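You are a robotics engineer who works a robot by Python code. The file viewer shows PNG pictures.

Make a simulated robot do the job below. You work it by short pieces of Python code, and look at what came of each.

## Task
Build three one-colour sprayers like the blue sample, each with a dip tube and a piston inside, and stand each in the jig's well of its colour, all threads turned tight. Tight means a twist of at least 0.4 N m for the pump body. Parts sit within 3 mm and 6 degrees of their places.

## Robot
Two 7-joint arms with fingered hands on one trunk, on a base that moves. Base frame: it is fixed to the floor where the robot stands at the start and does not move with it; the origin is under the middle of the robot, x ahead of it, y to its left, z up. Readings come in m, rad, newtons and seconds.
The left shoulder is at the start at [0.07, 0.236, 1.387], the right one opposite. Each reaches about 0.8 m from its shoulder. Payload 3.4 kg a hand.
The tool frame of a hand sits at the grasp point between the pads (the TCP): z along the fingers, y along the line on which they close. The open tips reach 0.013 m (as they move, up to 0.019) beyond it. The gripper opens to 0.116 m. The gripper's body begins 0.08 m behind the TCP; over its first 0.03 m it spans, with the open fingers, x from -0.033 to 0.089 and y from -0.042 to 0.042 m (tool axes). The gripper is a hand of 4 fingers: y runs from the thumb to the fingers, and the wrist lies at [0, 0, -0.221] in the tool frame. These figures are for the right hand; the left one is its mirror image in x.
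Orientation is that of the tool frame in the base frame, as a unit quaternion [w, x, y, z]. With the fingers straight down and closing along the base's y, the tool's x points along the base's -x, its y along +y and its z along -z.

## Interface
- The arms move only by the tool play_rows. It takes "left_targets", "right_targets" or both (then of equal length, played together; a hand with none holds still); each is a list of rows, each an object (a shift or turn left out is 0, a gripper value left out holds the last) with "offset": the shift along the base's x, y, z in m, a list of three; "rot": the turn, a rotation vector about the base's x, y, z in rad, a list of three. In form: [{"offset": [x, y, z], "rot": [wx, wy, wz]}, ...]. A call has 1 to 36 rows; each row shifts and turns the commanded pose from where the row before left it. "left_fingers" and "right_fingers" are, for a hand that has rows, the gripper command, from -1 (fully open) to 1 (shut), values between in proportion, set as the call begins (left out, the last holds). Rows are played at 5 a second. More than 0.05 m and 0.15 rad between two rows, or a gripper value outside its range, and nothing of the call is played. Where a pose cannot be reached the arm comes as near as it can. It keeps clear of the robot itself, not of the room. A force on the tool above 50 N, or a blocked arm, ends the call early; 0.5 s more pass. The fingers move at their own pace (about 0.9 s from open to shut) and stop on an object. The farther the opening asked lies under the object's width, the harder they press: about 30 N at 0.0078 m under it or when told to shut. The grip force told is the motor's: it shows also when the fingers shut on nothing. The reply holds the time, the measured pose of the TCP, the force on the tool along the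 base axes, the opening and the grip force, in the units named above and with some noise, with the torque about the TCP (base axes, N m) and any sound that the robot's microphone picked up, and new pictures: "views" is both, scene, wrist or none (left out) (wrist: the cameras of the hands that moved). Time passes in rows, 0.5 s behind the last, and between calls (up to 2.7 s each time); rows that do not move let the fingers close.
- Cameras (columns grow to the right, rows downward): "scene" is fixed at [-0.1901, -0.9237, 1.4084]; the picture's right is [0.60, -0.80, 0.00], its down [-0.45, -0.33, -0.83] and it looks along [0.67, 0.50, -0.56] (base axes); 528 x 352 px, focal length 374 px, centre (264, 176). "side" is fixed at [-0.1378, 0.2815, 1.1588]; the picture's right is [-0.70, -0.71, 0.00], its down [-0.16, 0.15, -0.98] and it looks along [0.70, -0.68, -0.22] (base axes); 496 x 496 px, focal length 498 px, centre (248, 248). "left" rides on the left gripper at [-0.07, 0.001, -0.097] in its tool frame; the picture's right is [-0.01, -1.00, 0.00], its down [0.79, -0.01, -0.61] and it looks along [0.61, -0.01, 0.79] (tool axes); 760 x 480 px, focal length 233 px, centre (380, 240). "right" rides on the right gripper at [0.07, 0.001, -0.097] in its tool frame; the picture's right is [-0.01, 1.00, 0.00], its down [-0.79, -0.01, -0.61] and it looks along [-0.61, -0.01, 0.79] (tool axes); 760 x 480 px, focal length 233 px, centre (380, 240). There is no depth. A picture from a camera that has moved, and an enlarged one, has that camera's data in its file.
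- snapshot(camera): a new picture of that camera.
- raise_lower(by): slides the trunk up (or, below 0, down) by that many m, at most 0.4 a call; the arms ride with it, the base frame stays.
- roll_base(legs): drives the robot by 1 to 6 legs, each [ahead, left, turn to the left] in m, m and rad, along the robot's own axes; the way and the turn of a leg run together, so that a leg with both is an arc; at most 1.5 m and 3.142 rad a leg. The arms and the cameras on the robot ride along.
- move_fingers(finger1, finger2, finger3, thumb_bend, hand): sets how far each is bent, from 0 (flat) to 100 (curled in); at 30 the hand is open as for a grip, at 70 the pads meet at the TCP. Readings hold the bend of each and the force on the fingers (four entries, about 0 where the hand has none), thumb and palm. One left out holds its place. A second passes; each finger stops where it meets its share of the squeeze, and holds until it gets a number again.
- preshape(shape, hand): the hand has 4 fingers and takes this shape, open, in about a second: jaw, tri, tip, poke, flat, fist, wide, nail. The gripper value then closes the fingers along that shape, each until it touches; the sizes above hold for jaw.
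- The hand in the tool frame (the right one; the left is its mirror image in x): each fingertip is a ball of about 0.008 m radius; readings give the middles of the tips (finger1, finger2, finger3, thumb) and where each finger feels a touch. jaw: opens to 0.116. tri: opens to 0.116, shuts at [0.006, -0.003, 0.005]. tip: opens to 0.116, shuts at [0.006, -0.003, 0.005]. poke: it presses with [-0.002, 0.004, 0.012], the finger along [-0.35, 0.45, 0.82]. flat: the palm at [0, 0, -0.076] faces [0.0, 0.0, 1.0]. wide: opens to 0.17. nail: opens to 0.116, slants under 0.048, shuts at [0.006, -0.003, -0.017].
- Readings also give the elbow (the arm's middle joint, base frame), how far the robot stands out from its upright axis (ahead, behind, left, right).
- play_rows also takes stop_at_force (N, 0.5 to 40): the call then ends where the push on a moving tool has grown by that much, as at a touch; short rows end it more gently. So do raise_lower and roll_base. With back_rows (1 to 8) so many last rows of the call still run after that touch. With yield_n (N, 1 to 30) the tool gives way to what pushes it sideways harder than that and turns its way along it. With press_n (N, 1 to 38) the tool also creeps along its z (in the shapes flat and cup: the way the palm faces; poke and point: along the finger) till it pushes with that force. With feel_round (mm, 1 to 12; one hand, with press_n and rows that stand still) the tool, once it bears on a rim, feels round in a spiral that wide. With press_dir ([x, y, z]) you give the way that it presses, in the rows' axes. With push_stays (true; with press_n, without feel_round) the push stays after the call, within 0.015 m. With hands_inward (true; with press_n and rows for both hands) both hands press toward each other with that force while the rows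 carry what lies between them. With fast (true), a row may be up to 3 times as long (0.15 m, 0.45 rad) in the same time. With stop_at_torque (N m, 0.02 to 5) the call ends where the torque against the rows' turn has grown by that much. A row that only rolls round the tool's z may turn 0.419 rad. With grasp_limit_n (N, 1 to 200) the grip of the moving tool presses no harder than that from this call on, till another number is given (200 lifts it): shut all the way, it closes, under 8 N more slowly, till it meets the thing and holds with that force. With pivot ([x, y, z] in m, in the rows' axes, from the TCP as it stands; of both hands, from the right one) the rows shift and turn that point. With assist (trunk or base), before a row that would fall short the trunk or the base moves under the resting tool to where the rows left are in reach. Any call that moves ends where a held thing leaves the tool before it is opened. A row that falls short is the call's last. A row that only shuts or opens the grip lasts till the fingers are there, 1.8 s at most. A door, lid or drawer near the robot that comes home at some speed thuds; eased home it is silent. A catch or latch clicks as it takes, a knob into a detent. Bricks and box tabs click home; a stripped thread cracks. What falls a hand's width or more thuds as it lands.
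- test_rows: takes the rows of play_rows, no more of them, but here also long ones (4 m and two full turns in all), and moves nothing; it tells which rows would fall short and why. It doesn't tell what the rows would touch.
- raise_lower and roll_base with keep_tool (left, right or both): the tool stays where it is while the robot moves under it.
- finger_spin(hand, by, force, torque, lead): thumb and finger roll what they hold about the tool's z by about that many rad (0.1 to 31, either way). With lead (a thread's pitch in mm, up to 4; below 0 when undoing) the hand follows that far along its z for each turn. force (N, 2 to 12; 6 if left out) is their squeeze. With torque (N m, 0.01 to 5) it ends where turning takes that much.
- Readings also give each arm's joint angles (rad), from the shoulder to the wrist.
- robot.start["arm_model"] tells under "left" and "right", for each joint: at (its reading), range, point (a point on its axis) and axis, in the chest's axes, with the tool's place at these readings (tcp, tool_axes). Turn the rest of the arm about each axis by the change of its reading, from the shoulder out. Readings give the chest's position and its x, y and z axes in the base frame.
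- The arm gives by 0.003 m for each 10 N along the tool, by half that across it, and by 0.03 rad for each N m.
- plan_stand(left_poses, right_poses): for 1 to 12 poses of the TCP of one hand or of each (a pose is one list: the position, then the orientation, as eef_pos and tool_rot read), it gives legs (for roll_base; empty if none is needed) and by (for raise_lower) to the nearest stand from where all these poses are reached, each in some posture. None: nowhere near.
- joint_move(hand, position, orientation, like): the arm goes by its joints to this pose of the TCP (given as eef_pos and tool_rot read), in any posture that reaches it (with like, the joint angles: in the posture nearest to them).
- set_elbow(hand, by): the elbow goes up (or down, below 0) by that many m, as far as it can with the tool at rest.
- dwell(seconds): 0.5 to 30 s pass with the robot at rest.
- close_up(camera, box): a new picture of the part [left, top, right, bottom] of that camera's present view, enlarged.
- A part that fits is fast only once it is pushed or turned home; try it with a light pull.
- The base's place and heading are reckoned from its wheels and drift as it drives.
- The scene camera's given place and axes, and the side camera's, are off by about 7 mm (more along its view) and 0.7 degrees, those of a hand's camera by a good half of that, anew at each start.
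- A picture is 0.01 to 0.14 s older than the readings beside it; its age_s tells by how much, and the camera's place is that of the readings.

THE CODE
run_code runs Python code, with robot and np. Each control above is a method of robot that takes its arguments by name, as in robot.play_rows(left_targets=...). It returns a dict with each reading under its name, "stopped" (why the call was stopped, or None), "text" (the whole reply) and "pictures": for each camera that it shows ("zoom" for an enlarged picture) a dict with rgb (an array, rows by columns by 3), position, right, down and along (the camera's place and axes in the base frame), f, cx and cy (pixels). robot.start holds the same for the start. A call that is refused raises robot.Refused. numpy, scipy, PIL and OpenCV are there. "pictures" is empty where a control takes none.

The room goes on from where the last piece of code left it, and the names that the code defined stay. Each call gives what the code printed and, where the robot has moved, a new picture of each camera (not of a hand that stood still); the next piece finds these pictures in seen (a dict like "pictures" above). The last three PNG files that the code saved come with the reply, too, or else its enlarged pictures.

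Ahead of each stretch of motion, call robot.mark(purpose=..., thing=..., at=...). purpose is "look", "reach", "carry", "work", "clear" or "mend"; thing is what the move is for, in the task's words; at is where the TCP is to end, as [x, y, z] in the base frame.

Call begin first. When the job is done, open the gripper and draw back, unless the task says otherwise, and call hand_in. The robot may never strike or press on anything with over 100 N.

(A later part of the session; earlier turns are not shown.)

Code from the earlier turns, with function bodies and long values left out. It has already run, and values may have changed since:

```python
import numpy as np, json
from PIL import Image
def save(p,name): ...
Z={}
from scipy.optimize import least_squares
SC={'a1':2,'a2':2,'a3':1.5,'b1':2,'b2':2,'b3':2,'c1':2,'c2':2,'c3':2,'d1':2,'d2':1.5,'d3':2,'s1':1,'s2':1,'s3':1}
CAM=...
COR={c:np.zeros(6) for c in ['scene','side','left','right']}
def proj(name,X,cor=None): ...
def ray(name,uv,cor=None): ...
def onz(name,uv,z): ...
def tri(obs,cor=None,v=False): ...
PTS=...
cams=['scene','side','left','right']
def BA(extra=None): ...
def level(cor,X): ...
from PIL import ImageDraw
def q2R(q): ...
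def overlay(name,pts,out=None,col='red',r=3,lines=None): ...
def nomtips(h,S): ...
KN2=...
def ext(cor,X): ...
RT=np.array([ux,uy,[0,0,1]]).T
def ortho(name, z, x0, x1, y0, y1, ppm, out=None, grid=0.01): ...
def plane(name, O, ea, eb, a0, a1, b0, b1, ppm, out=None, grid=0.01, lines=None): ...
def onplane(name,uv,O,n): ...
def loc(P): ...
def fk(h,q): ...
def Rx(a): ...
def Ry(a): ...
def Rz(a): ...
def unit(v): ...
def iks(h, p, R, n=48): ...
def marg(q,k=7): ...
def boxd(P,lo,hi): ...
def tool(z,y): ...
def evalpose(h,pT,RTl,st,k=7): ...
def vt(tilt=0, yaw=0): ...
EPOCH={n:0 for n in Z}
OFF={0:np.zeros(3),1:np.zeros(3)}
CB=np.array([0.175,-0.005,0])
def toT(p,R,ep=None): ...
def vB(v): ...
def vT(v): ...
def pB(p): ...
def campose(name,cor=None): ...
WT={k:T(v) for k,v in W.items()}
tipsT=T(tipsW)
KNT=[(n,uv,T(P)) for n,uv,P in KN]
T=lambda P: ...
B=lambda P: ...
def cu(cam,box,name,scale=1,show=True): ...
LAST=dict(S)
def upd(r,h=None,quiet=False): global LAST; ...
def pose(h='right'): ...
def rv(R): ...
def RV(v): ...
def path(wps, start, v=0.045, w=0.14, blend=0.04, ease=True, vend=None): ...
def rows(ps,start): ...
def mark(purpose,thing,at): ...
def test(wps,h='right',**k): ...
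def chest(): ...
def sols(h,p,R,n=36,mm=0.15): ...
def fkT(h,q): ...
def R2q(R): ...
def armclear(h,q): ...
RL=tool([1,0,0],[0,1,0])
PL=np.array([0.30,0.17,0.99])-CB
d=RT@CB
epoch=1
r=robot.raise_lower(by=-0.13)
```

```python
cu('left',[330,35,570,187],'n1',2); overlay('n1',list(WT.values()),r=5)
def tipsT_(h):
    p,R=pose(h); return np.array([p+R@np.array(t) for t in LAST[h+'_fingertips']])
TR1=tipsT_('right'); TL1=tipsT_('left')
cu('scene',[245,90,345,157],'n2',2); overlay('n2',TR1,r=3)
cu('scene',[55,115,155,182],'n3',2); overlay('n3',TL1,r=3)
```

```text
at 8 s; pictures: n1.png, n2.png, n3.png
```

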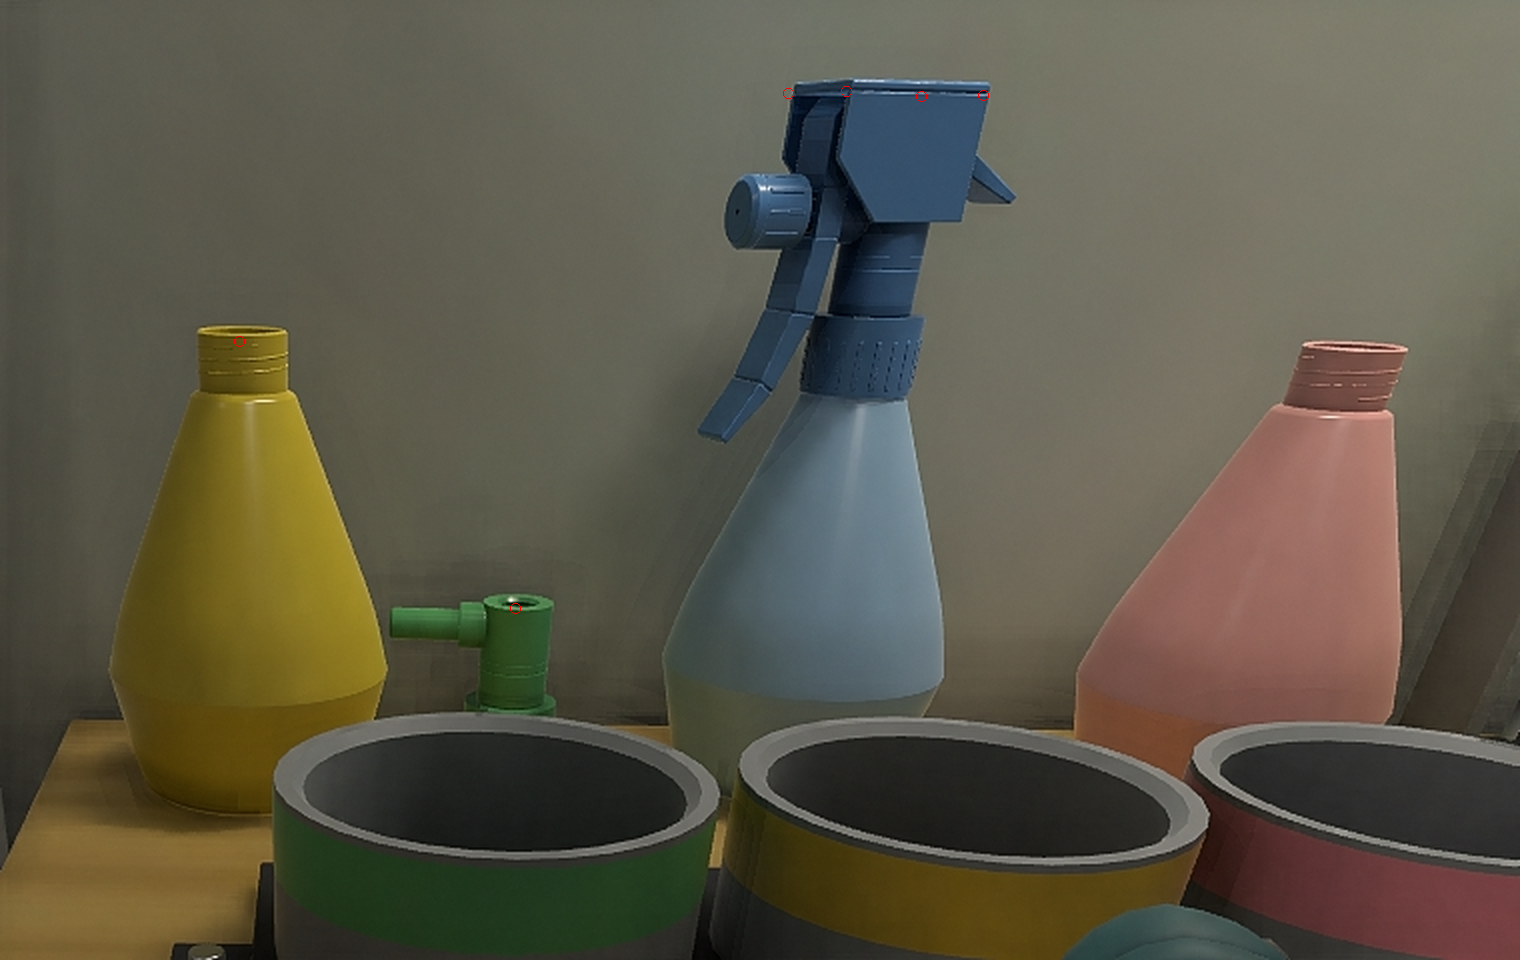

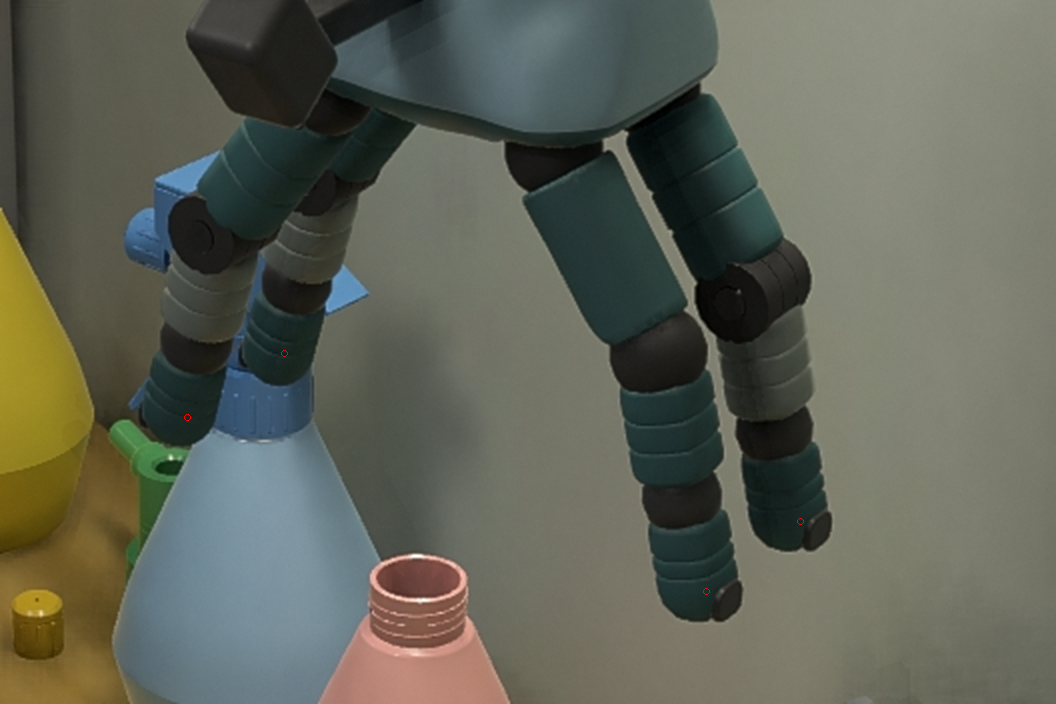

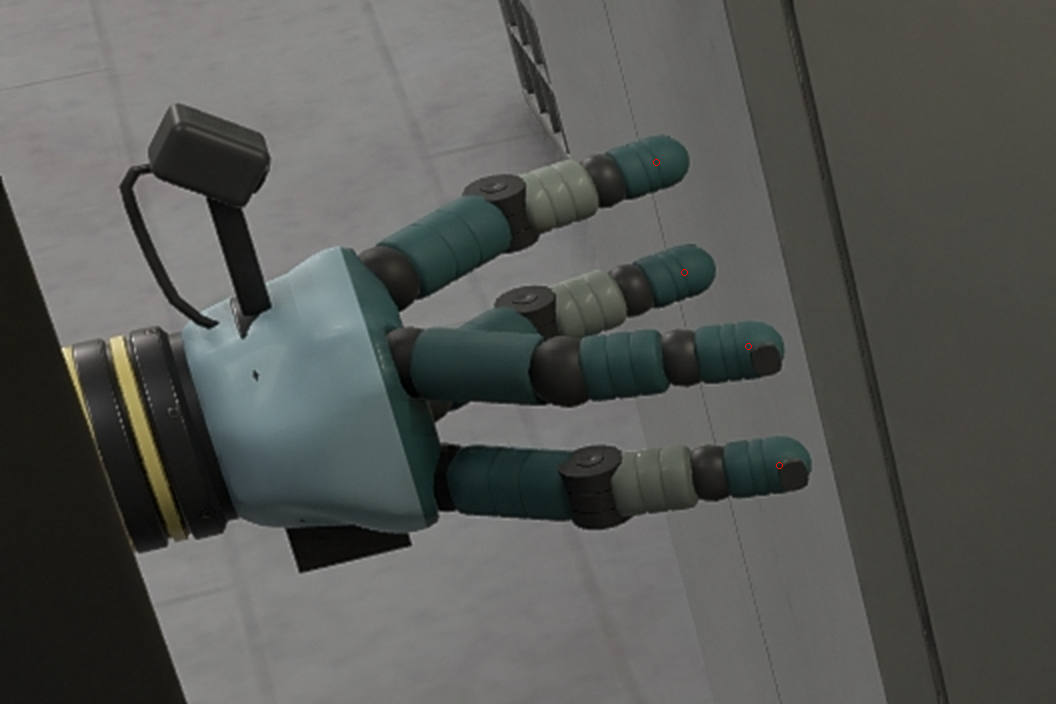

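```python
add={'m1':dict(gnoz=(968,155.5),pnoz=(1388.5,284.5),ppump=(438,518),ypump=(186,849),gbot=(966.5,837),pi3=(504,901),gsFL=(213,335),gsFR=(66,269),gsBL=(194,556),gsBR=(53,496)),
'm2':dict(pi3=(341,176),pi2=(521,244),pi1=(688,309),t3=(160,597),t2=(384,664),t1=(593,724),gbot=(825,109),pbot=(1258,711)),
'm3':dict(jigFR=(115,67),tabFL=(1046,526)),'c1':dict(pbot=(769,272),ynoz=(572,284),tabFL=(172,277)),'d3':dict(tabFL=(49,124)),'g2':dict(ynoz=(295,602)),
'n1':dict(ybot=(243,330),gpump=(518,602),pbot=(1354,346.5),bFF=(795,84),bFN=(851,81),bBN=(990,84)),
'n2':dict(pbot=(419,578),ynoz=(37,599.5)),
'L0':dict(ybot=(172,283),gpump=(397,471),pbot=(1045,301),t1=(1364,240),t2=(1482,242)),
'L1':dict(gbot=(442,298),gnoz=(558,740),ppump=(644,524),ypump=(584,434),t1=(225,164),t2=(342,166),t3=(458,168))}
for n,d_ in add.items():
    for k,uv in d_.items(): PTS.setdefault(k,{})[n]=uv
PTS['ysBL'].pop('b2',None); PTS['gsBL'].pop('b2',None)
SHOT={n:(CAM[n]+'0') for n in Z if CAM[n] in('left','right')}
SHOT.update(L0='left1',L1='left1',n1='left2',m1='right2',m2='right2',m3='right2')
SN={s:np.zeros(6) for s in set(SHOT.values())}
_cache={}
def campose(name,cor=None):
    p=Z[name]; cam=CAM[name]; c=(cor or COR)[cam]
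    if name in SHOT and SHOT[name] in SN: c=c+SN[SHOT[name]]
    if 'Rn' not in p:
        u,s,vt_=np.linalg.svd(np.array([p['right'],p['down'],p['along']]).T); p['Rn']=u@vt_
    R=p['Rn']
    return toT(np.array(p['position'])+R@c[:3], R@RV(c[3:]), EPOCH[name] if cam in('left','right') else 0)
def nomT(h):
    p,R=pose(h); m=1 if h=='right' else -1
    return np.array([p+R@np.array(t) for t in [[m*.019,.066,.005],[-m*.019,.066,.005],[-m*.019,-.066,.005],[m*.019,-.066,.005]]])
OFF[1][:]=0; TR1=nomT('right'); TL1=nomT('left')
KN3=[]
for n,TT,uvs in [('n2',TR1,[(181,413),(279,354),(696,586),(789,517)]),('n3',TL1,[(664,163),(691,272),(756,350),(784,466)])]:
    for uv in uvs: KN3.append((n,uv,TT[np.argmin(np.linalg.norm(proj(n,TT)-uv,axis=1))]))
names=list(PTS); shots=sorted(SN)
def BA2():
    pics=sorted({n for k in names for n in PTS[k]}|{a[0] for a in KNT}|{a[0] for a in KN2}|{a[0] for a in KN3})
    def setx(x):
        for i,c in enumerate(cams): COR[c]=x[6*i:6*i+6].copy()
        for i,s in enumerate(shots): SN[s]=x[24+6*i:30+6*i].copy()
        OFF[1]=x[-3:].copy()
    def res(x,ret=False):
        setx(x); CP={n:campose(n) for n in pics}
        def ry(n,uv):
            o,R=CP[n]; p=Z[n]; d=R@np.array([(uv[0]/SC[n]-p['cx'])/p['f'],(uv[1]/SC[n]-p['cy'])/p['f'],1]); return o,d/np.linalg.norm(d)
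        r=[];X={}
        for k in names:
            rs=[ry(n,uv) for n,uv in PTS[k].items()]; Ms=[np.eye(3)-np.outer(d,d) for o,d in rs]
            P=np.linalg.solve(sum(Ms),sum(M@o for M,(o,d) in zip(Ms,rs))); X[k]=P
            for M,(o,d) in zip(Ms,rs): r+=list(M@(P-o)/0.0003)
        if ret: return X
        r+=level(None,X)
        def kn(n,uv,P,s): o,d=ry(n,uv); return list(((P-o)-d*np.dot(P-o,d))/s)
        for n,uv,P in KNT: r+=kn(n,uv,P,0.0013)
        for n,uv,i in KN2: r+=kn(n,uv,tipsT[i],0.0007)
        for n,uv,P in KN3: r+=kn(n,uv,Rz(x[-1])@(P-CB)+CB+[x[-3],x[-2],0],0.0013)
        for c in cams:
            s=1 if c in('scene','side') else 0.55
            r+=list(COR[c][:3]/(np.array([.005,.005,.009])*s))+list(COR[c][3:]/(0.009*s))
        for s in shots: r+=list(SN[s][:3]/0.0005)+list(SN[s][3:]/0.0015)
        r+=list(x[-3:]/[0.005,0.005,0.01])
        return np.array(r)
    x0=np.r_[np.concatenate([COR[c] for c in cams]),np.zeros(6*len(shots)+3)]
    s=least_squares(res,x0,loss='soft_l1',x_scale=0.001); return res(s.x,True)
WT=BA2()
for c in cams: print(c,COR[c])
for s in shots: print(s,SN[s])
print(OFF[1])
for k in names: print(k,WT[k],max(round(float(1000*np.linalg.norm(np.cross(WT[k]-ray(n,uv)[0],ray(n,uv)[1]))),1) for n,uv in PTS[k].items()))
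print([np.round(proj(n,Rz(OFF[1][2])@(P-CB)+CB+[*OFF[1][:2],0])-uv,1) for n,uv,P in KN3])
```

```text
scene [ 0.0014 -0.0044 -0.0022 -0.001  -0.0102  0.0039]
side [ 0.0004 -0.0018 -0.0061 -0.0081  0.0039 -0.0016]
left [ 0.0016  0.0014  0.0008  0.0003 -0.0077 -0.002 ]
right [0.0018 0.0018 0.0037 0.0098 0.006  0.013 ]
left0 [-0.0002 -0.0003 -0.0002  0.0002 -0.0001  0.0005]
left1 [ 0.0007 -0.      0.0002  0.0015  0.0005 -0.0012]
left2 [-0.0002  0.0005  0.     -0.0022 -0.001   0.0004]
right0 [ 0.0011 -0.0003  0.0004  0.0001  0.0002  0.0013]
right2 [-0.0007  0.0004 -0.0003  0.0003  0.0001 -0.0006]
[-0.0008  0.0013 -0.0033]
gnoz [ 0.5343 -0.3057  0.7772] 0.2
pnoz [ 0.5184 -0.2172  0.7772] 0.4
ppump [ 0.6305 -0.3807  0.811 ] 1.2
ypump [ 0.7199 -0.42    0.8113] 0.7
gbot [ 0.6246 -0.2702  0.8906] 1.0
jigFR [ 0.5127 -0.1614  0.7662] 0.2
jigFL [0.513  0.1869 0.7664] 0.4
t1 [ 0.7599 -0.2623  0.9011] 0.3
t2 [ 0.7599 -0.3074  0.9011] 0.3
t3 [ 0.76   -0.3522  0.901 ] 0.5
bFN [0.712  0.0317 0.9478] 0.2
bFF [0.739  0.0401 0.9483] 0.4
bBN [ 0.7249 -0.0093  0.9479] 0.3
bBF [ 0.7518 -0.0009  0.9484] 0.6
ysFL [ 0.6245 -0.5456  0.7886] 0.8
ysFR [ 0.6195 -0.5725  0.7898] 0.6
ysBL [ 0.6667 -0.5528  0.7883] 0.5
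ysBR [ 0.6615 -0.5806  0.7895] 0.3
psFL [ 0.5333 -0.5575  0.7888] 0.6
psFR [ 0.5327 -0.5853  0.7892] 0.9
psBL [ 0.5762 -0.5578  0.7885] 0.2
psBR [ 0.5756 -0.5862  0.7893] 0.5
gsFL [ 0.6211 -0.4335  0.7888] 0.4
gsFR [ 0.6206 -0.4611  0.7894] 0.5
gsBL [ 0.6638 -0.4331  0.7882] 0.7
gsBR [ 0.6635 -0.4613  0.7891] 0.4
pi3 [ 0.7124 -0.3524  0.7924] 0.8
pi2 [ 0.7124 -0.3074  0.7925] 0.5
pi1 [ 0.7127 -0.2624  0.7925] 0.2
gpump [0.7549 0.103  0.8108] 0.4
ybot [0.7215 0.1941 0.8906] 0.5
pbot [ 0.7087 -0.1241  0.8903] 0.6
tabFL [0.4871 0.2659 0.7592] 0.2
ynoz [0.7001 0.0978 0.7772] 0.8
[array([ 1.6, -0.8]), array([ 4.6, -2.8]), array([ 5.7, -1. ]), array([ 5.9, -3.2]), array([-2.2, -0.1]), array([-1.4,  2.3]), array([-2.6,  0.5]), array([-2.1,  2.1])]
at 8 s; pictures: none, as the robot has not moved
```

```python
from scipy.ndimage import map_coordinates, gaussian_filter
def circ(c,r,n=48,axis=(0,0,1),a0=0,a1=2*np.pi,ref=None):
    ax=unit(axis); e1=unit(np.cross(ax,[0,1,0.]) if abs(ax[1])<0.9 else np.cross(ax,[1,0,0.])) if ref is None else unit(np.array(ref)-ax*np.dot(ref,ax)); e2=np.cross(ax,e1); t=np.linspace(a0,a1,n)
    return np.array(c)+r*(np.cos(t)[:,None]*e1+np.sin(t)[:,None]*e2)
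def smooth(name):
    p=Z[name]
    if 'sm' not in p: p['sm']=gaussian_filter(p['rgb'].astype(np.float32),(1.0,1.0,0))
    return p['sm']
def edges(name,C,rng):
    # C: 3D polyline; returns unscaled px points, normals, offset to best edge, strength
    uv=proj(name,C)/SC[name]; t=np.gradient(uv,axis=0); nrm=np.c_[t[:,1],-t[:,0]]; nrm/=np.linalg.norm(nrm,axis=1)[:,None]+1e-9
    s=np.arange(-rng-1,rng+1.01,0.25); Q=uv[:,None,:]+s[None,:,None]*nrm[:,None,:]-0.5; im=smooth(name)
    v=np.stack([map_coordinates(im[...,k],[Q[...,1],Q[...,0]],order=1,mode='nearest') for k in range(3)],-1)
    g=np.linalg.norm(v[:,8:]-v[:,:-8],axis=-1)/2; ss=s[4:-4]; j=np.argmax(g*np.exp(-0.5*(ss/(1.2*rng))**2),axis=1)
    ok=(uv[:,0]>2)&(uv[:,1]>2)&(uv[:,0]<im.shape[1]-2)&(uv[:,1]<im.shape[0]-2)&(j>0)&(j<len(ss)-1)
    return uv,nrm,ss[j],g[np.arange(len(j)),j]*ok
def fit(model,x0,sig,rngs=(8,5,3,2),gmin=3,verbose=True):
    # model(x) -> list of (picture, polyline)
    x=np.array(x0,float); x0=x.copy(); sig=np.array(sig,float)
    for rng in rngs:
        E=[edges(n,C,rng) for n,C in model(x)]
        def res(y):
            r=[]
            for (n,C),(uv,nrm,off,g) in zip(model(x0+y*sig),E):
                d=((proj(n,C)/SC[n]-uv)*nrm).sum(1)-off; r.append(d*np.clip((g-gmin)/(2*gmin),0,1))
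            return np.r_[np.concatenate(r),y]
        s=least_squares(res,(x-x0)/sig,loss='cauchy',f_scale=max(0.6,rng/5)); x=x0+s.x*sig
    if verbose:
        E=[edges(n,C,2.5) for n,C in model(x)]; inl=np.concatenate([(abs(o)<1)&(g>gmin) for _,_,o,g in E]); print('fit',x,'inliers %.2f'%inl.mean())
    return x
def show(name,curves=(),pts=(),out=None,col='red',crop=None,scale=None):
    s=scale or SC[name]; im=Image.fromarray(Z[name]['rgb']); im=im.resize((int(im.width*s),int(im.height*s)),Image.LANCZOS); d=ImageDraw.Draw(im); k=s/SC[name]
    for C in curves:
        for u,v in proj(name,C)*k: d.point((u,v),fill=col); d.point((u+1,v),fill=col); d.point((u,v+1),fill=col)
    for P in pts:
        u,v=proj(name,P)*k; d.ellipse([u-3,v-3,u+3,v+3],outline=col)
    if crop: im=im.crop(crop)
    if out!=False: im.save((out or name)+'.png')
    return im
def mw(x):
    o=[]
    for k,ps in {1:['c1','c2','n1','d3','m3'],0:['c1','c3','n1','d3','m3','j3'],-1:['c1','c3','d3','m3','j3']}.items():
        c=np.array([x[0]+k*x[6],x[1]+k*x[2],x[3]])
        for n in ps: o+=[(n,circ(c,x[4],40)),(n,circ(c-[0,0,x[7]],x[5],40))]
    return o
xw=fit(mw,[0.5725,0.013,0.116,0.806,0.0545,0.047,0,0.003],[.003]*8,rngs=(5,4,3,2))
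WELL={c:np.array([xw[0]+k*xw[6],xw[1]+k*xw[2],0.7663]) for c,k in [('g',1),('y',0),('p',-1)]}; print(WELL)
for k,ps in {'gbot':['m1','m2','d2','b3','s2','d1'],'pbot':['m2','n2','c1','n1'],'ybot':['c1','c2','n1']}.items():
    print(k,end=' '); x=fit(lambda x:[(n,circ(x[:3],r)) for n in ps for r in x[3:]],np.r_[WT[k],0.0133,0.0113],[.002]*3+[.001]*2,rngs=(4,3,2))
mark('reach','green bottle',WT['gbot']-[0,0,0.004])
r=robot.preshape(shape='tri',hand='right'); upd(r); print(r['right_fingertips'],r['right_bend'])
cu('scene',[245,60,365,160],'n2b',1.5)
```

```text
fit [0.5704 0.0129 0.1149 0.8112 0.0539 0.0465 0.0001 0.0029] inliers 0.80
{'g': array([0.5705, 0.1277, 0.7663]), 'y': array([0.5704, 0.0129, 0.7663]), 'p': array([ 0.5703, -0.102 ,  0.7663])}
gbot fit [ 0.6248 -0.2702  0.8909  0.0115  0.0114] inliers 0.84
pbot fit [ 0.7092 -0.1232  0.8898  0.0134  0.0113] inliers 0.77
ybot fit [0.7202 0.1956 0.8909 0.0122 0.0122] inliers 0.70
right t=8.9 p [ 0.6185 -0.2883  1.0281] z [-0.004  0.    -1.   ] y [-0.411  0.911  0.002] F [-0.2  1.2 -0.4] M [-0.01  0.02  0.  ] w 0.1161 gf 0.1 
   q [ 1.32  2.   -1.4   2.28 -1.53  1.46  1.86] elbow [ 0.369 -0.464  1.283] chest z 1.2567 stopped None
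[[0.0189, 0.0657, 0.0053], [-0.0189, 0.0667, 0.0048], [-0.019, -0.0665, 0.0053], [0.019, -0.0661, 0.0054]] [30.0, 30.0, 30.0, 30.0]
at 9 s; pictures: scene, side, n2b.png
```

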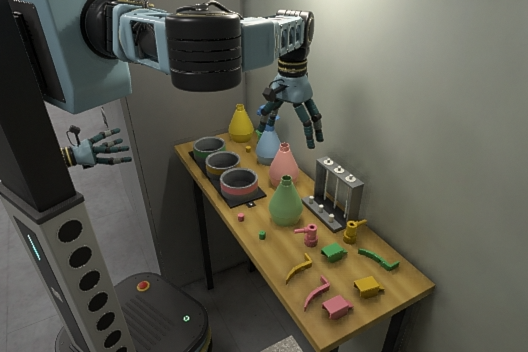

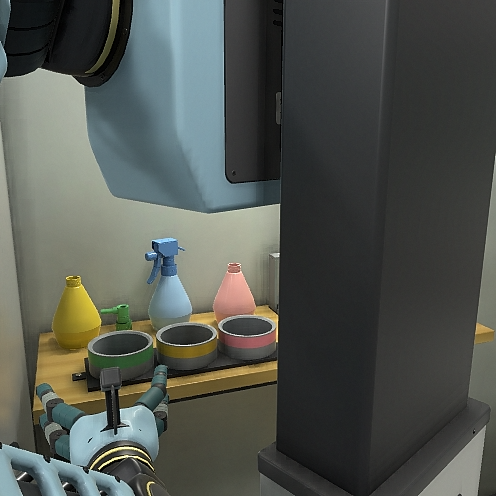

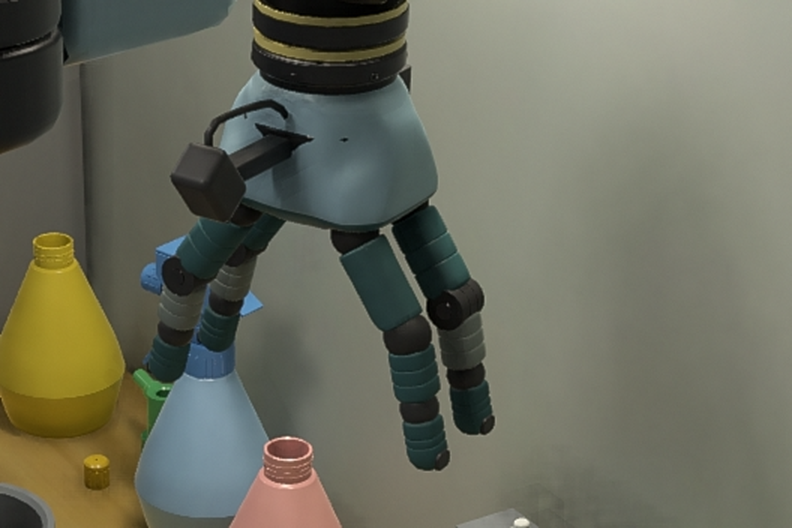

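```python
CMD={}
def gv(w): return float(np.clip(1-w/0.058,-1,1))
def play(ps,h='right',w=None,g=None,quiet=False,start=None,**kw):
    st=start or CMD.get(h) or pose(h); rs=rows(ps,st); r=None
    for i in range(0,len(rs),36):
        a={h+'_targets':rs[i:i+36]}
        if w is not None: a[h+'_fingers']=gv(w)
        if g is not None: a[h+'_fingers']=g
        r=robot.play_rows(**a,**kw); upd(r,h,quiet=quiet or (i+36<len(rs) and not r['stopped']))
        if r['stopped']: break
    if r['stopped'] or any(k in kw for k in('press_n','yield_n')): CMD[h]=None
    else:
        CMD[h]=ps[-1]; p,R=pose(h)
        if not quiet: print('   err mm',np.round(1000*(p-ps[-1][0]),1),'rot',np.round(rv(R@ps[-1][1].T),3))
    return r
def cur(h='right'): return CMD.get(h) or pose(h)
def go(wps,h='right',v=0.045,wv=0.14,blend=0.04,vend=None,still=0,ease=True,**kw):
    ps=path(wps,cur(h),v=v,w=wv,blend=blend,vend=vend,ease=ease); ps=ps+[ps[-1]]*still
    return play(ps,h,**kw)
def tips(h='right'):
    print('tips',np.round(1000*np.array(LAST[h+'_fingertips']),1).tolist(),'forces',LAST[h+'_finger forces'],'bend',LAST[h+'_bend'])
GB=np.array([0.6248,-0.2702,0.8907])
Rg=vt(0,35)
r=go([(GB+[0,0,0.03],Rg)],w=0.05); tips()
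```

```text
right t=11.0 p [ 0.6258 -0.2688  0.9216] z [ 0.001  0.003 -1.   ] y [-0.573  0.819  0.002] F [ 0.3 -0.4  0. ] M [-0.    0.01  0.02] w 0.0497 gf 0.1 
   q [ 1.14  1.82 -1.6   2.2  -1.75  1.15  1.79] elbow [ 0.421 -0.453  1.274] chest z 1.2567 stopped None
   >> right joints allow a turn about the tool's z of: [1.222, -4.712]
   err mm [1.  1.4 0.9] rot [ 0.003 -0.001 -0.   ]
tips [[19.6, 33.2, 6.3], [-20.1, 33.5, 5.1], [-19.0, -33.0, 4.6], [19.7, -33.0, 4.6]] forces [0.0, 0.0, 0.1, 0.0, 0.1, 0.0] bend [53.0, 53.0, 53.0, 53.0]
at 11 s; pictures: scene, right, side
```

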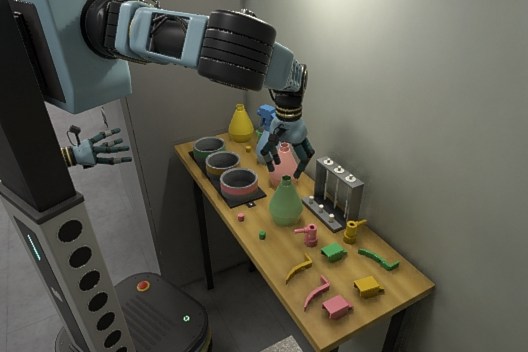

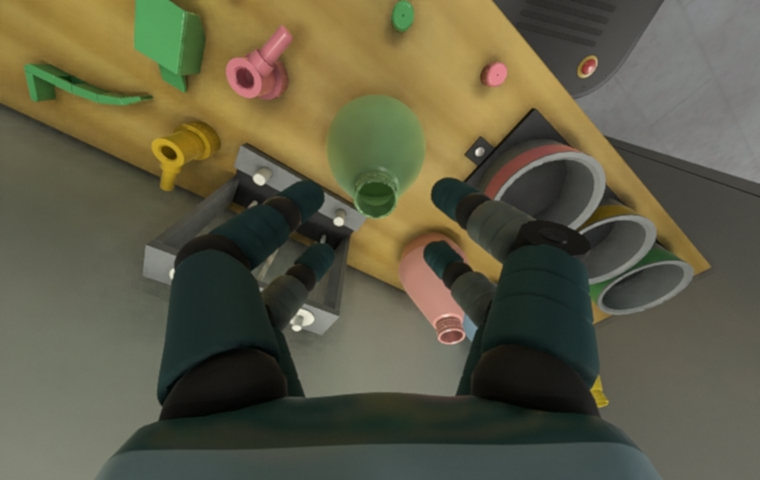

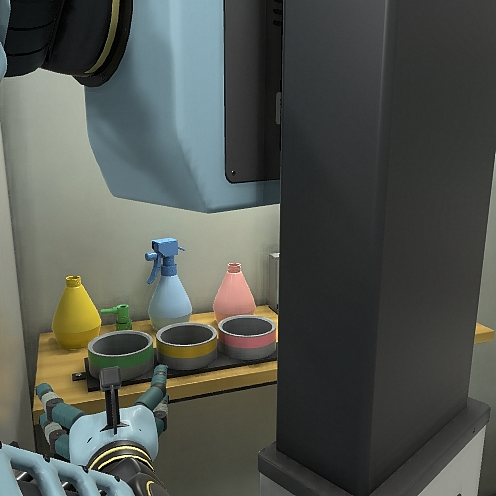

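```python
SIZE={'scene':(528,352),'side':(496,496),'left':(760,480),'right':(760,480)}
def snap(cam):
    r=robot.snapshot(camera=cam); n='_'+cam; Z[n]=r['pictures'][cam]; SC[n]=1; CAM[n]=cam; EPOCH[n]=epoch; return n
def look(cam,P,half,name,scale=1,show_=False):
    n=snap(cam); P=np.array(P,float); u,v=proj(n,P); o,R=campose(n); dep=(P-o)@R[:,2]; w,h=SIZE[cam]
    hh=max(Z[n]['f']*half/dep*np.linalg.norm(P-o)/dep,h/12); hw=hh*w/h
    if hh>h/2: hh=h/2; hw=w/2
    u=np.clip(u,hw,w-hw); v=np.clip(v,hh,h-hh)
    return cu(cam,[u-hw,v-hh,u+hw,v+hh],name,scale,show=show_)
def neckm(n,c): return [(n,circ(c,0.0134)),(n,circ(c,0.0114))]
look('right',GB,0.025,'p1',1)
x=fit(lambda x:neckm('p1',[x[0],x[1],0.8905]),GB[:2],[.003]*2,rngs=(16,8,4))
show('p1',[C for _,C in neckm('p1',[x[0],x[1],0.8905])]); print(pose()[0],CMD['right'][0])
```

```text
fit [ 0.6256 -0.2709] inliers 0.33
[ 0.6258 -0.2688  0.9216] [ 0.6248 -0.2702  0.9207]
at 11 s; pictures: p1.png
```

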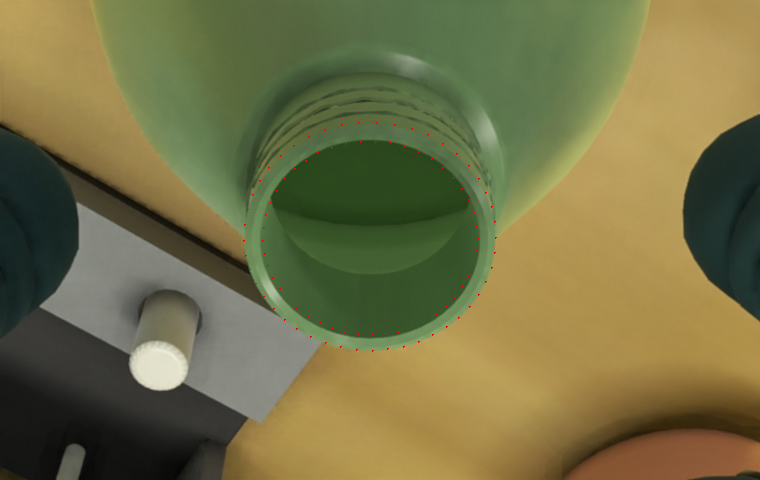

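```python
PIN=np.array([0.019,0,0.005])
def tcp(P,R,pin=PIN): return np.array(P,float)-R@pin
def hold(n=1,h='right',**kw): return play([cur(h)]*n,h,**kw)
def touch(h='right'):
    print({k:v for k,v in LAST.items() if k.startswith(h) and 'touch' in k})
GB=np.array([0.6251,-0.2707,0.8905])
p=tcp(GB-[0,0,0.006],Rg)
mark('reach','green bottle',p)
go([(p+[0,0,0.012],Rg),(p,Rg)],v=0.025,blend=0.012)
r=hold(1,g=1,grasp_limit_n=20); tips(); touch()
```

```text
right t=12.2 p [ 0.6416 -0.2592  0.8906] z [-0.     0.004 -1.   ] y [-0.573  0.819  0.004] F [-0.4 -0.1  0.6] M [-0.01 -0.02 -0.01] w 0.0497 gf 0.1 
   q [ 1.1   1.7  -1.63  2.09 -1.8   1.09  1.83] elbow [ 0.448 -0.445  1.26 ] chest z 1.2567 stopped None
   >> right joints allow a turn about the tool's z of: [1.047, -4.712]
   err mm [0.9 0.6 1.1] rot [ 0.004  0.    -0.   ]
right t=14.0 p [ 0.6416 -0.2593  0.8906] z [ 0.001  0.003 -1.   ] y [-0.573  0.819  0.002] F [-0.2  0.8  0.8] M [-0.02  0.04 -0.01] w 0.0192 gf 0.1 
   q [ 1.1   1.7  -1.63  2.09 -1.8   1.09  1.83] elbow [ 0.448 -0.445  1.26 ] chest z 1.2567 stopped None
   >> right joints allow a turn about the tool's z of: [1.047, -4.712]
   err mm [1.  0.5 1.1] rot [ 0.003 -0.001 -0.   ]
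tips [[19.1, 22.1, 4.0], [-19.2, 11.0, 5.0], [-18.6, -11.0, 5.4], [18.7, -19.8, 4.3]] forces [0.3, 0.1, 0.0, 0.1, 0.3, 0.0] bend [61.0, 68.0, 68.0, 61.0]
{'right_touch': [None, None, None, [0.0192, -0.0118, 0.0043]]}
at 14 s; pictures: scene, right, side
```

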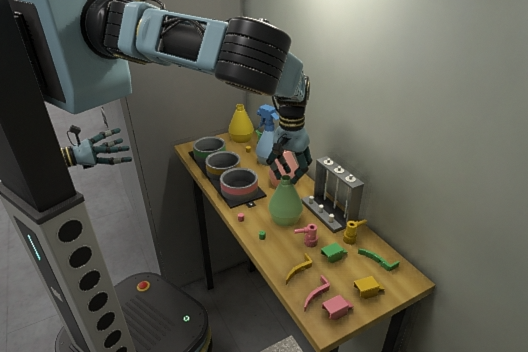

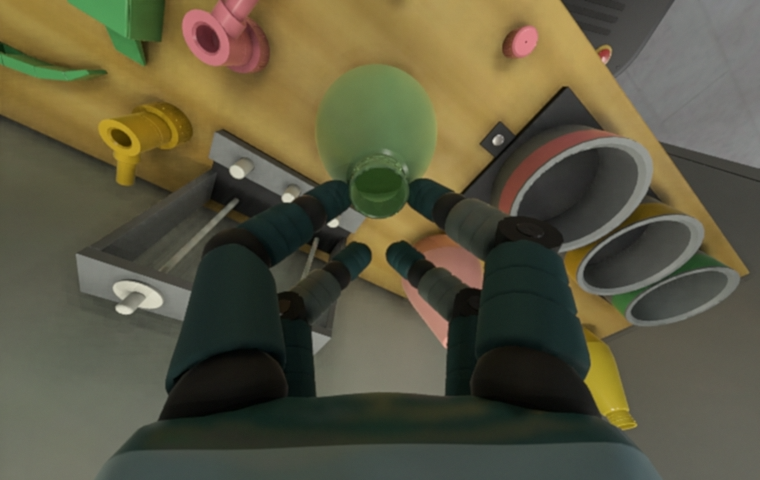

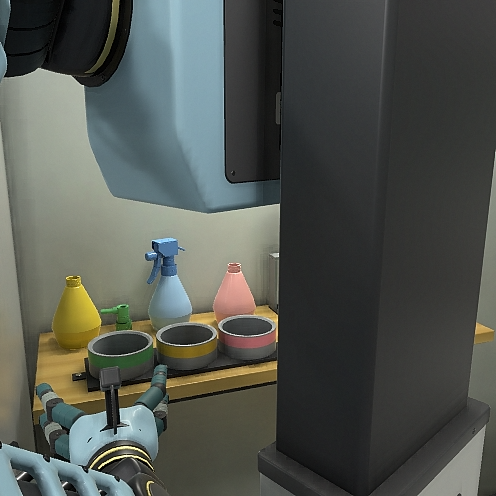

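```python
print(r['text'].split('right_eef_pos')[1][:900])
r=robot.dwell(seconds=0.5); upd(r); tips(); touch()
look('right',GB,0.03,'p1',1,True)
```

```text
: [0.4811, -0.4995, 0.8906]
right_tool_rot: [0.001, -0.096, 0.995, 0.001]
right_wrist_force: [0.1, 0.8, 0.8]
right_mean force: [0.01, 0.06, 0.16]
right_ft_torque: [0.0, 0.04, -0.01]
right_gripper_width: 0.0192
right_finger_force: 0.1
right_shape: tri
right_bend: [61.0, 68.0, 68.0, 61.0]
right_finger forces: [0.3, 0.1, 0.0, 0.1, 0.3, 0.0]
right_fingertips: [[0.0191, 0.0221, 0.004], [-0.0192, 0.011, 0.005], [-0.0186, -0.011, 0.0054], [0.0187, -0.0198, 0.0043]]
right_touch: [-, -, -, [0.0192, -0.0118, 0.0043]]
right_joint angles: [1.103, 1.698, -1.628, 2.093, -1.798, 1.091, 1.829]
right_elbow: [0.2287, -0.5905, 1.2598]
right joints allow a turn about the tool's z of: [1.047, -4.712]
trunk travel left (down, up): [-0.763, 0.177]
robot x, y, heading: [0.1631, -0.0771, -0.0]
stands out: [0.365, 0.263, 0.467, 0.572]
chest position: [0.1643, -0.0804, 1.2567]
chest axes: [[1.0, 0.0031, -0.0002], 
right t=14.5 p [ 0.6416 -0.2593  0.8906] z [ 0.001  0.003 -1.   ] y [-0.573  0.819  0.002] F [-0.1 -0.6 -0.2] M [ 0.02 -0.05 -0.02] w 0.0171 gf 5.3 
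   q [ 1.1   1.7  -1.63  2.09 -1.8   1.09  1.83] elbow [ 0.448 -0.445  1.26 ] chest z 1.2567 stopped None
tips [[18.5, 18.9, 4.1], [-19.8, 5.8, 3.5], [-18.7, -6.3, 4.7], [18.6, -18.1, 3.0]] forces [4.1, 0.0, 0.0, 0.0, 4.3, 0.1] bend [63.0, 71.0, 71.0, 61.0]
{'right_touch': [[0.0201, 0.0129, 0.0036], None, None, [0.0188, -0.0123, 0.004]]}
at 15 s; pictures: scene, side, p1.png
```

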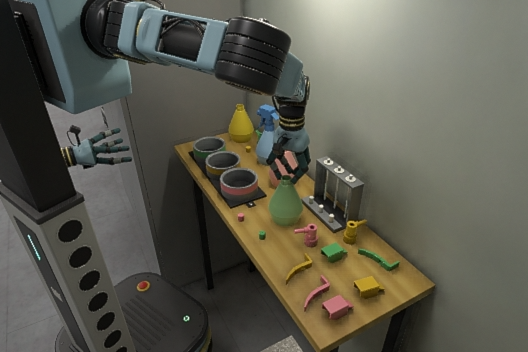

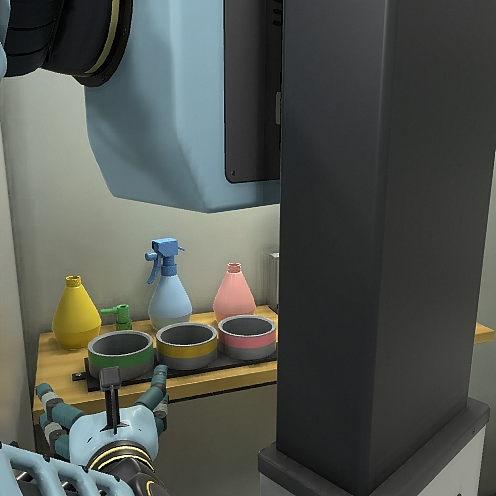

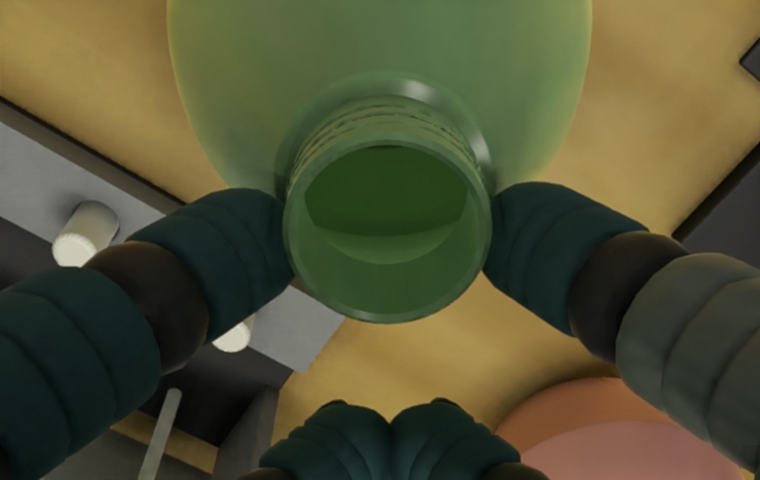

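```python
Rw=vt(0,70); NH=0.1315
p0=cur()[0]; ptgt=tcp(WELL['g']+[0,0,NH-0.006],Rw)
mark('carry','green bottle',ptgt)
wps=[(p0+[0,0,0.03],Rg),(p0+[-0.035,0.02,0.08],Rg),(ptgt+[0,-0.15,0.075],vt(0,55)),(ptgt+[0,0,0.075],Rw),(ptgt+[0,0,0.04],Rw)]
test(wps,blend=0.03)
r=go(wps,blend=0.03); tips(); touch()
```

```text
14 rows: every row is in reach
right fingertips at the last pose, as now bent (base frame): [[0.559, -0.103, 0.932], [0.594, -0.085, 0.933], [0.603, -0.093, 0.933], [0.585, -0.129, 0.934]]
right t=18.8 p [0.5788 0.1478 0.9371] z [ 0.003  0.    -1.   ] y [-0.938  0.346 -0.003] F [-0.3  0.3  0.3] M [0.02 0.03 0.02] w 0.0002 gf 0.1 
   q [ 1.3   0.39 -1.56  1.72 -1.84  1.51  2.11] elbow [ 0.607 -0.156  1.185] chest z 1.2543 stopped stopped in row 14 (right hand): the held thing left the tool; the commanded pose is now the measured one
   >> right joints allow a turn about the tool's z of: [0.873, -5.061] | stopped in row 14 (right hand): the held thing left the tool; the commanded pose is now the measured one
tips [[19.2, 7.4, 5.0], [-19.2, 7.0, 5.8], [-18.9, -6.4, 6.4], [19.7, -9.9, 3.8]] forces [0.0, 0.1, 0.1, 0.0, 0.0, 0.0] bend [70.0, 70.0, 70.0, 68.0]
{'right_touch': [[0.0201, 0.0129, 0.0036], None, None, [0.0188, -0.0123, 0.004]]}
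at 19 s; pictures: scene, right, left, side
```

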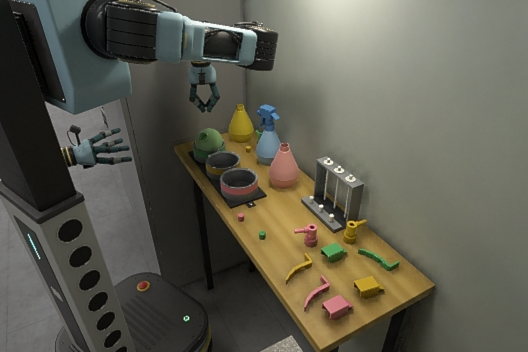

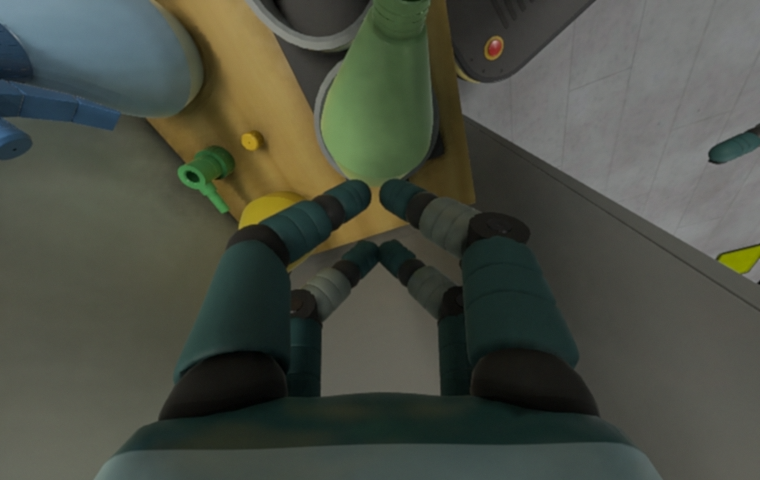

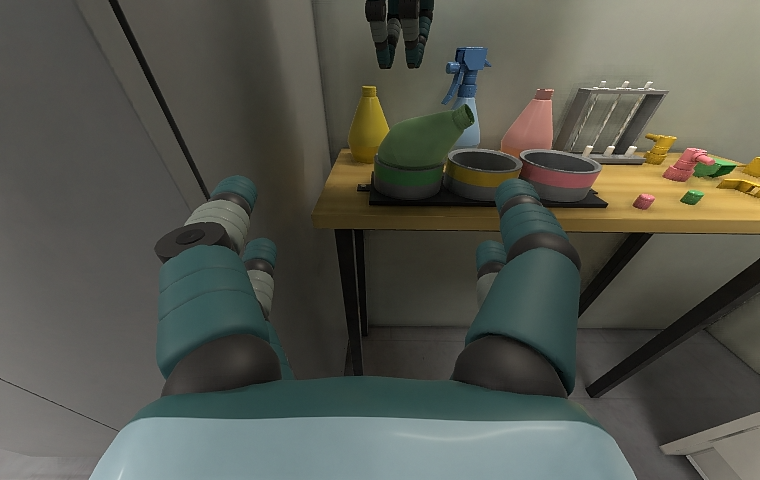

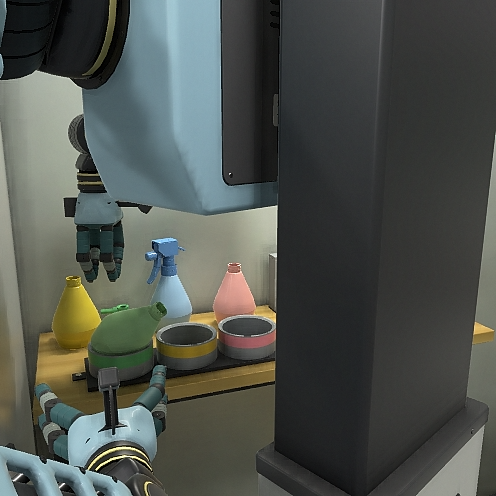

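```python
c=np.array([0.57,0.08,0.84])
look('left',c,0.07,'q1',1.5,True); look('side',c,0.08,'q2',2,True); cu('right',[230,0,530,190],'q3',1.5); look('scene',c,0.07,'q4',1.5)
```

```text
at 19 s; pictures: q1.png, q2.png, q3.png
```

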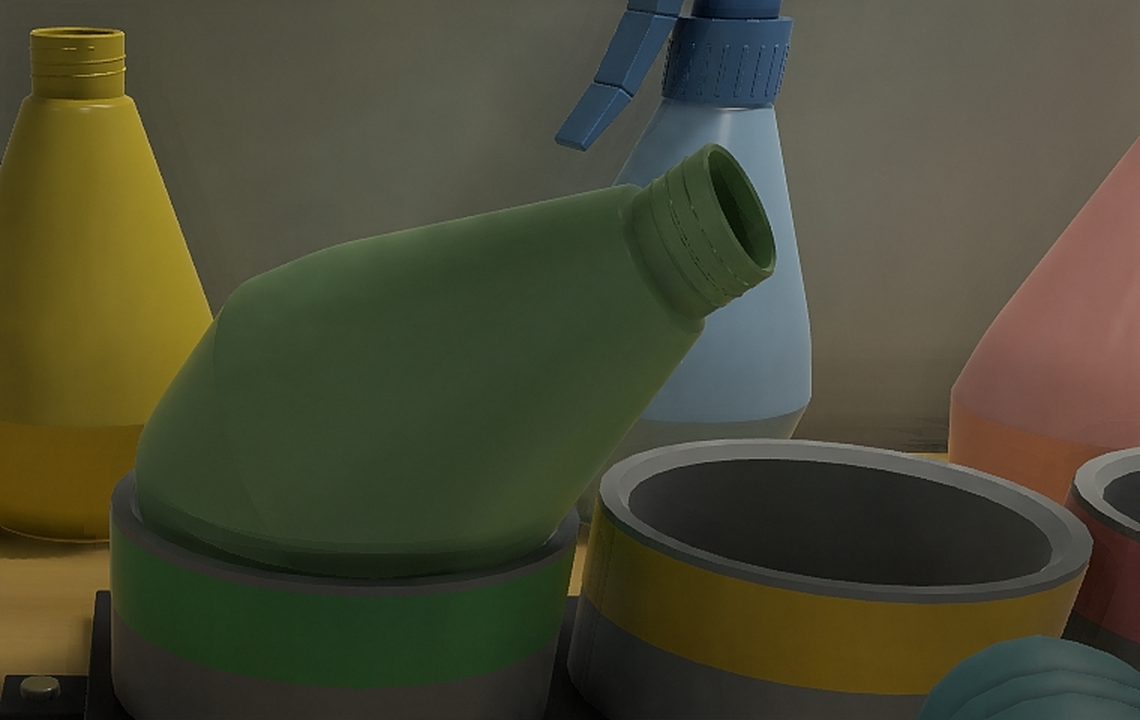

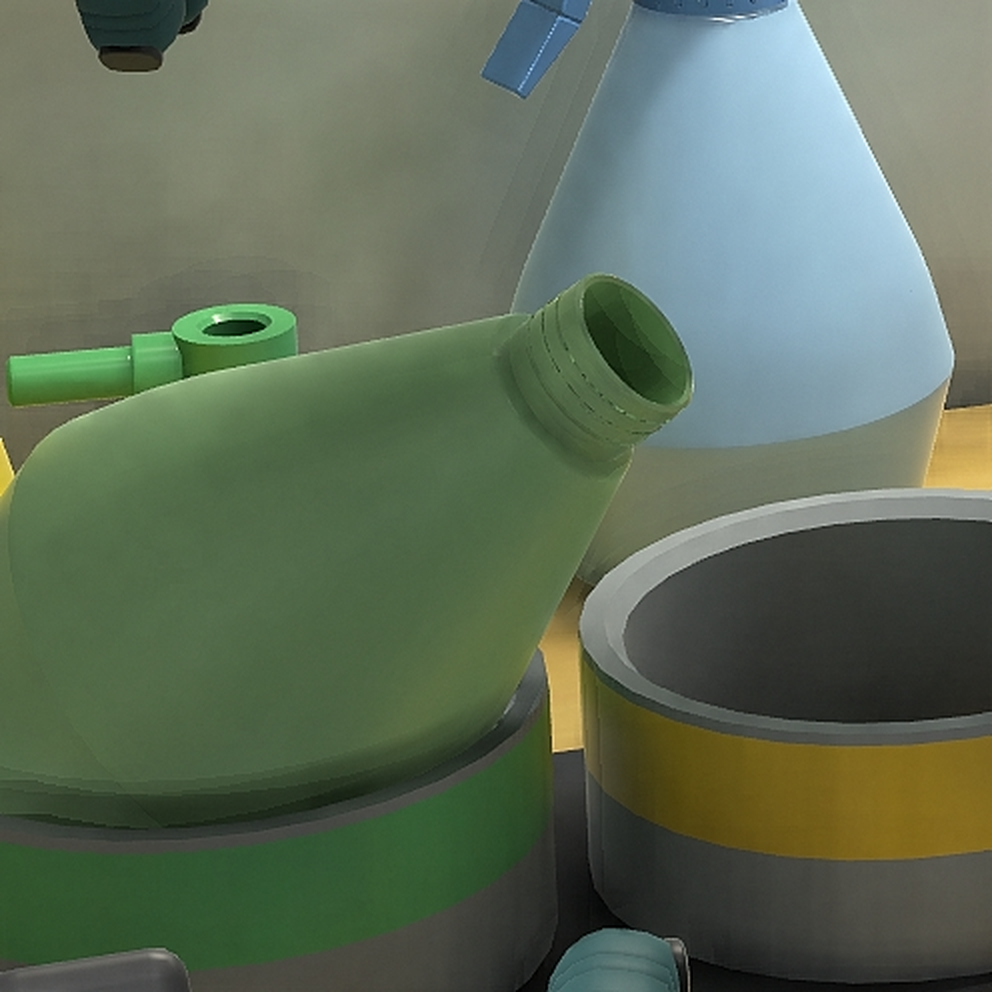

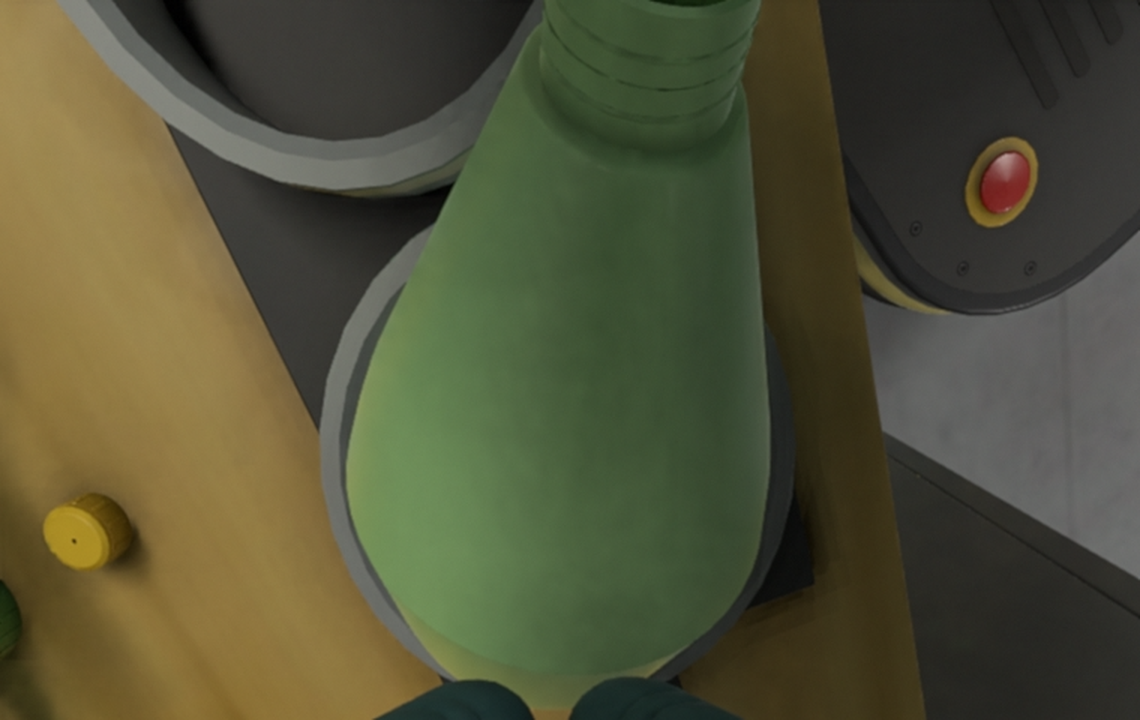

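```python
def sil(name,base,ax,prof,n=10):
    # silhouette lines of a body of revolution; prof=[(h,r),...]
    o,_=campose(name); ax=unit(ax); base=np.array(base,float); out=[]
    v=o-base; hc=v@ax; e1=v-hc*ax; dc=np.linalg.norm(e1); e1/=dc; e2=np.cross(ax,e1)
    for (h0,r0),(h1,r1) in zip(prof[:-1],prof[1:]):
        k=(r1-r0)/(h1-h0); c=np.clip((r0+k*(hc-h0))/dc,-0.999,0.999); s=np.sqrt(1-c*c); t=np.linspace(0.08,0.92,n)[:,None]
        for sg in(1,-1): out.append((name,base+(h0+(h1-h0)*t)*ax+(r0+(r1-r0)*t)*(c*e1+sg*s*e2)))
    return out
BPROF=[(0.004,0.0365),(0.037,0.0458),(0.060,0.0397),(0.116,0.0158)]
def axv(a,b): return RV([a,b,0])@np.array([0,0,1.])
m0=tri(dict(q1=(739,208),q2=(636,343)),v=True)
def mb(x,pics=('q1','q2','q3','q4')):
    ax=axv(x[3],x[4]); top=np.array(x[:3]); base=top-ax*NH; o=[]
    for n in pics:
        o+=sil(n,base,ax,BPROF[1:],12)+sil(n,base,ax,[(0.119,0.0133),(NH,0.0133)],6)
        if n!='q3': o+=[(n,circ(top,0.0117,30,ax))]
    return o
a0=unit(m0-[0.5705,0.1277,0.825]); w0=unit(np.cross([0,0,1],a0))*np.arccos(a0[2])
x=fit(mb,np.r_[m0,w0[:2]],[.003]*3+[.1]*2,rngs=(14,8,4,3)); ax=axv(x[3],x[4]); top=x[:3]; print(ax,np.degrees(np.arccos(ax[2])),'belly',top-ax*(NH-0.037))
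ims=[show(n,[C for m,C in mb(x) if m==n],out=False,scale=1) for n in('q1','q2','q3','q4')]
def sheet(ims,out,cols=2):
    w=max(i.width for i in ims); h=max(i.height for i in ims); Sx=Image.new('RGB',(w*min(cols,len(ims)),h*((len(ims)+cols-1)//cols)))
    for k,i in enumerate(ims): Sx.paste(i,(w*(k%cols),h*(k//cols)))
    Sx.save(out+'.png')
sheet(ims,'q')
```

```text
[0.5369 0.0615 0.8758] res mm [np.float64(0.6), np.float64(0.6)]
fit [ 0.5314  0.0622  0.8765  0.785  -0.4813] inliers 0.35
[-0.4161 -0.6787  0.6051] 52.76044918820809 belly [0.5707 0.1263 0.8193]
at 19 s; pictures: q.png
```

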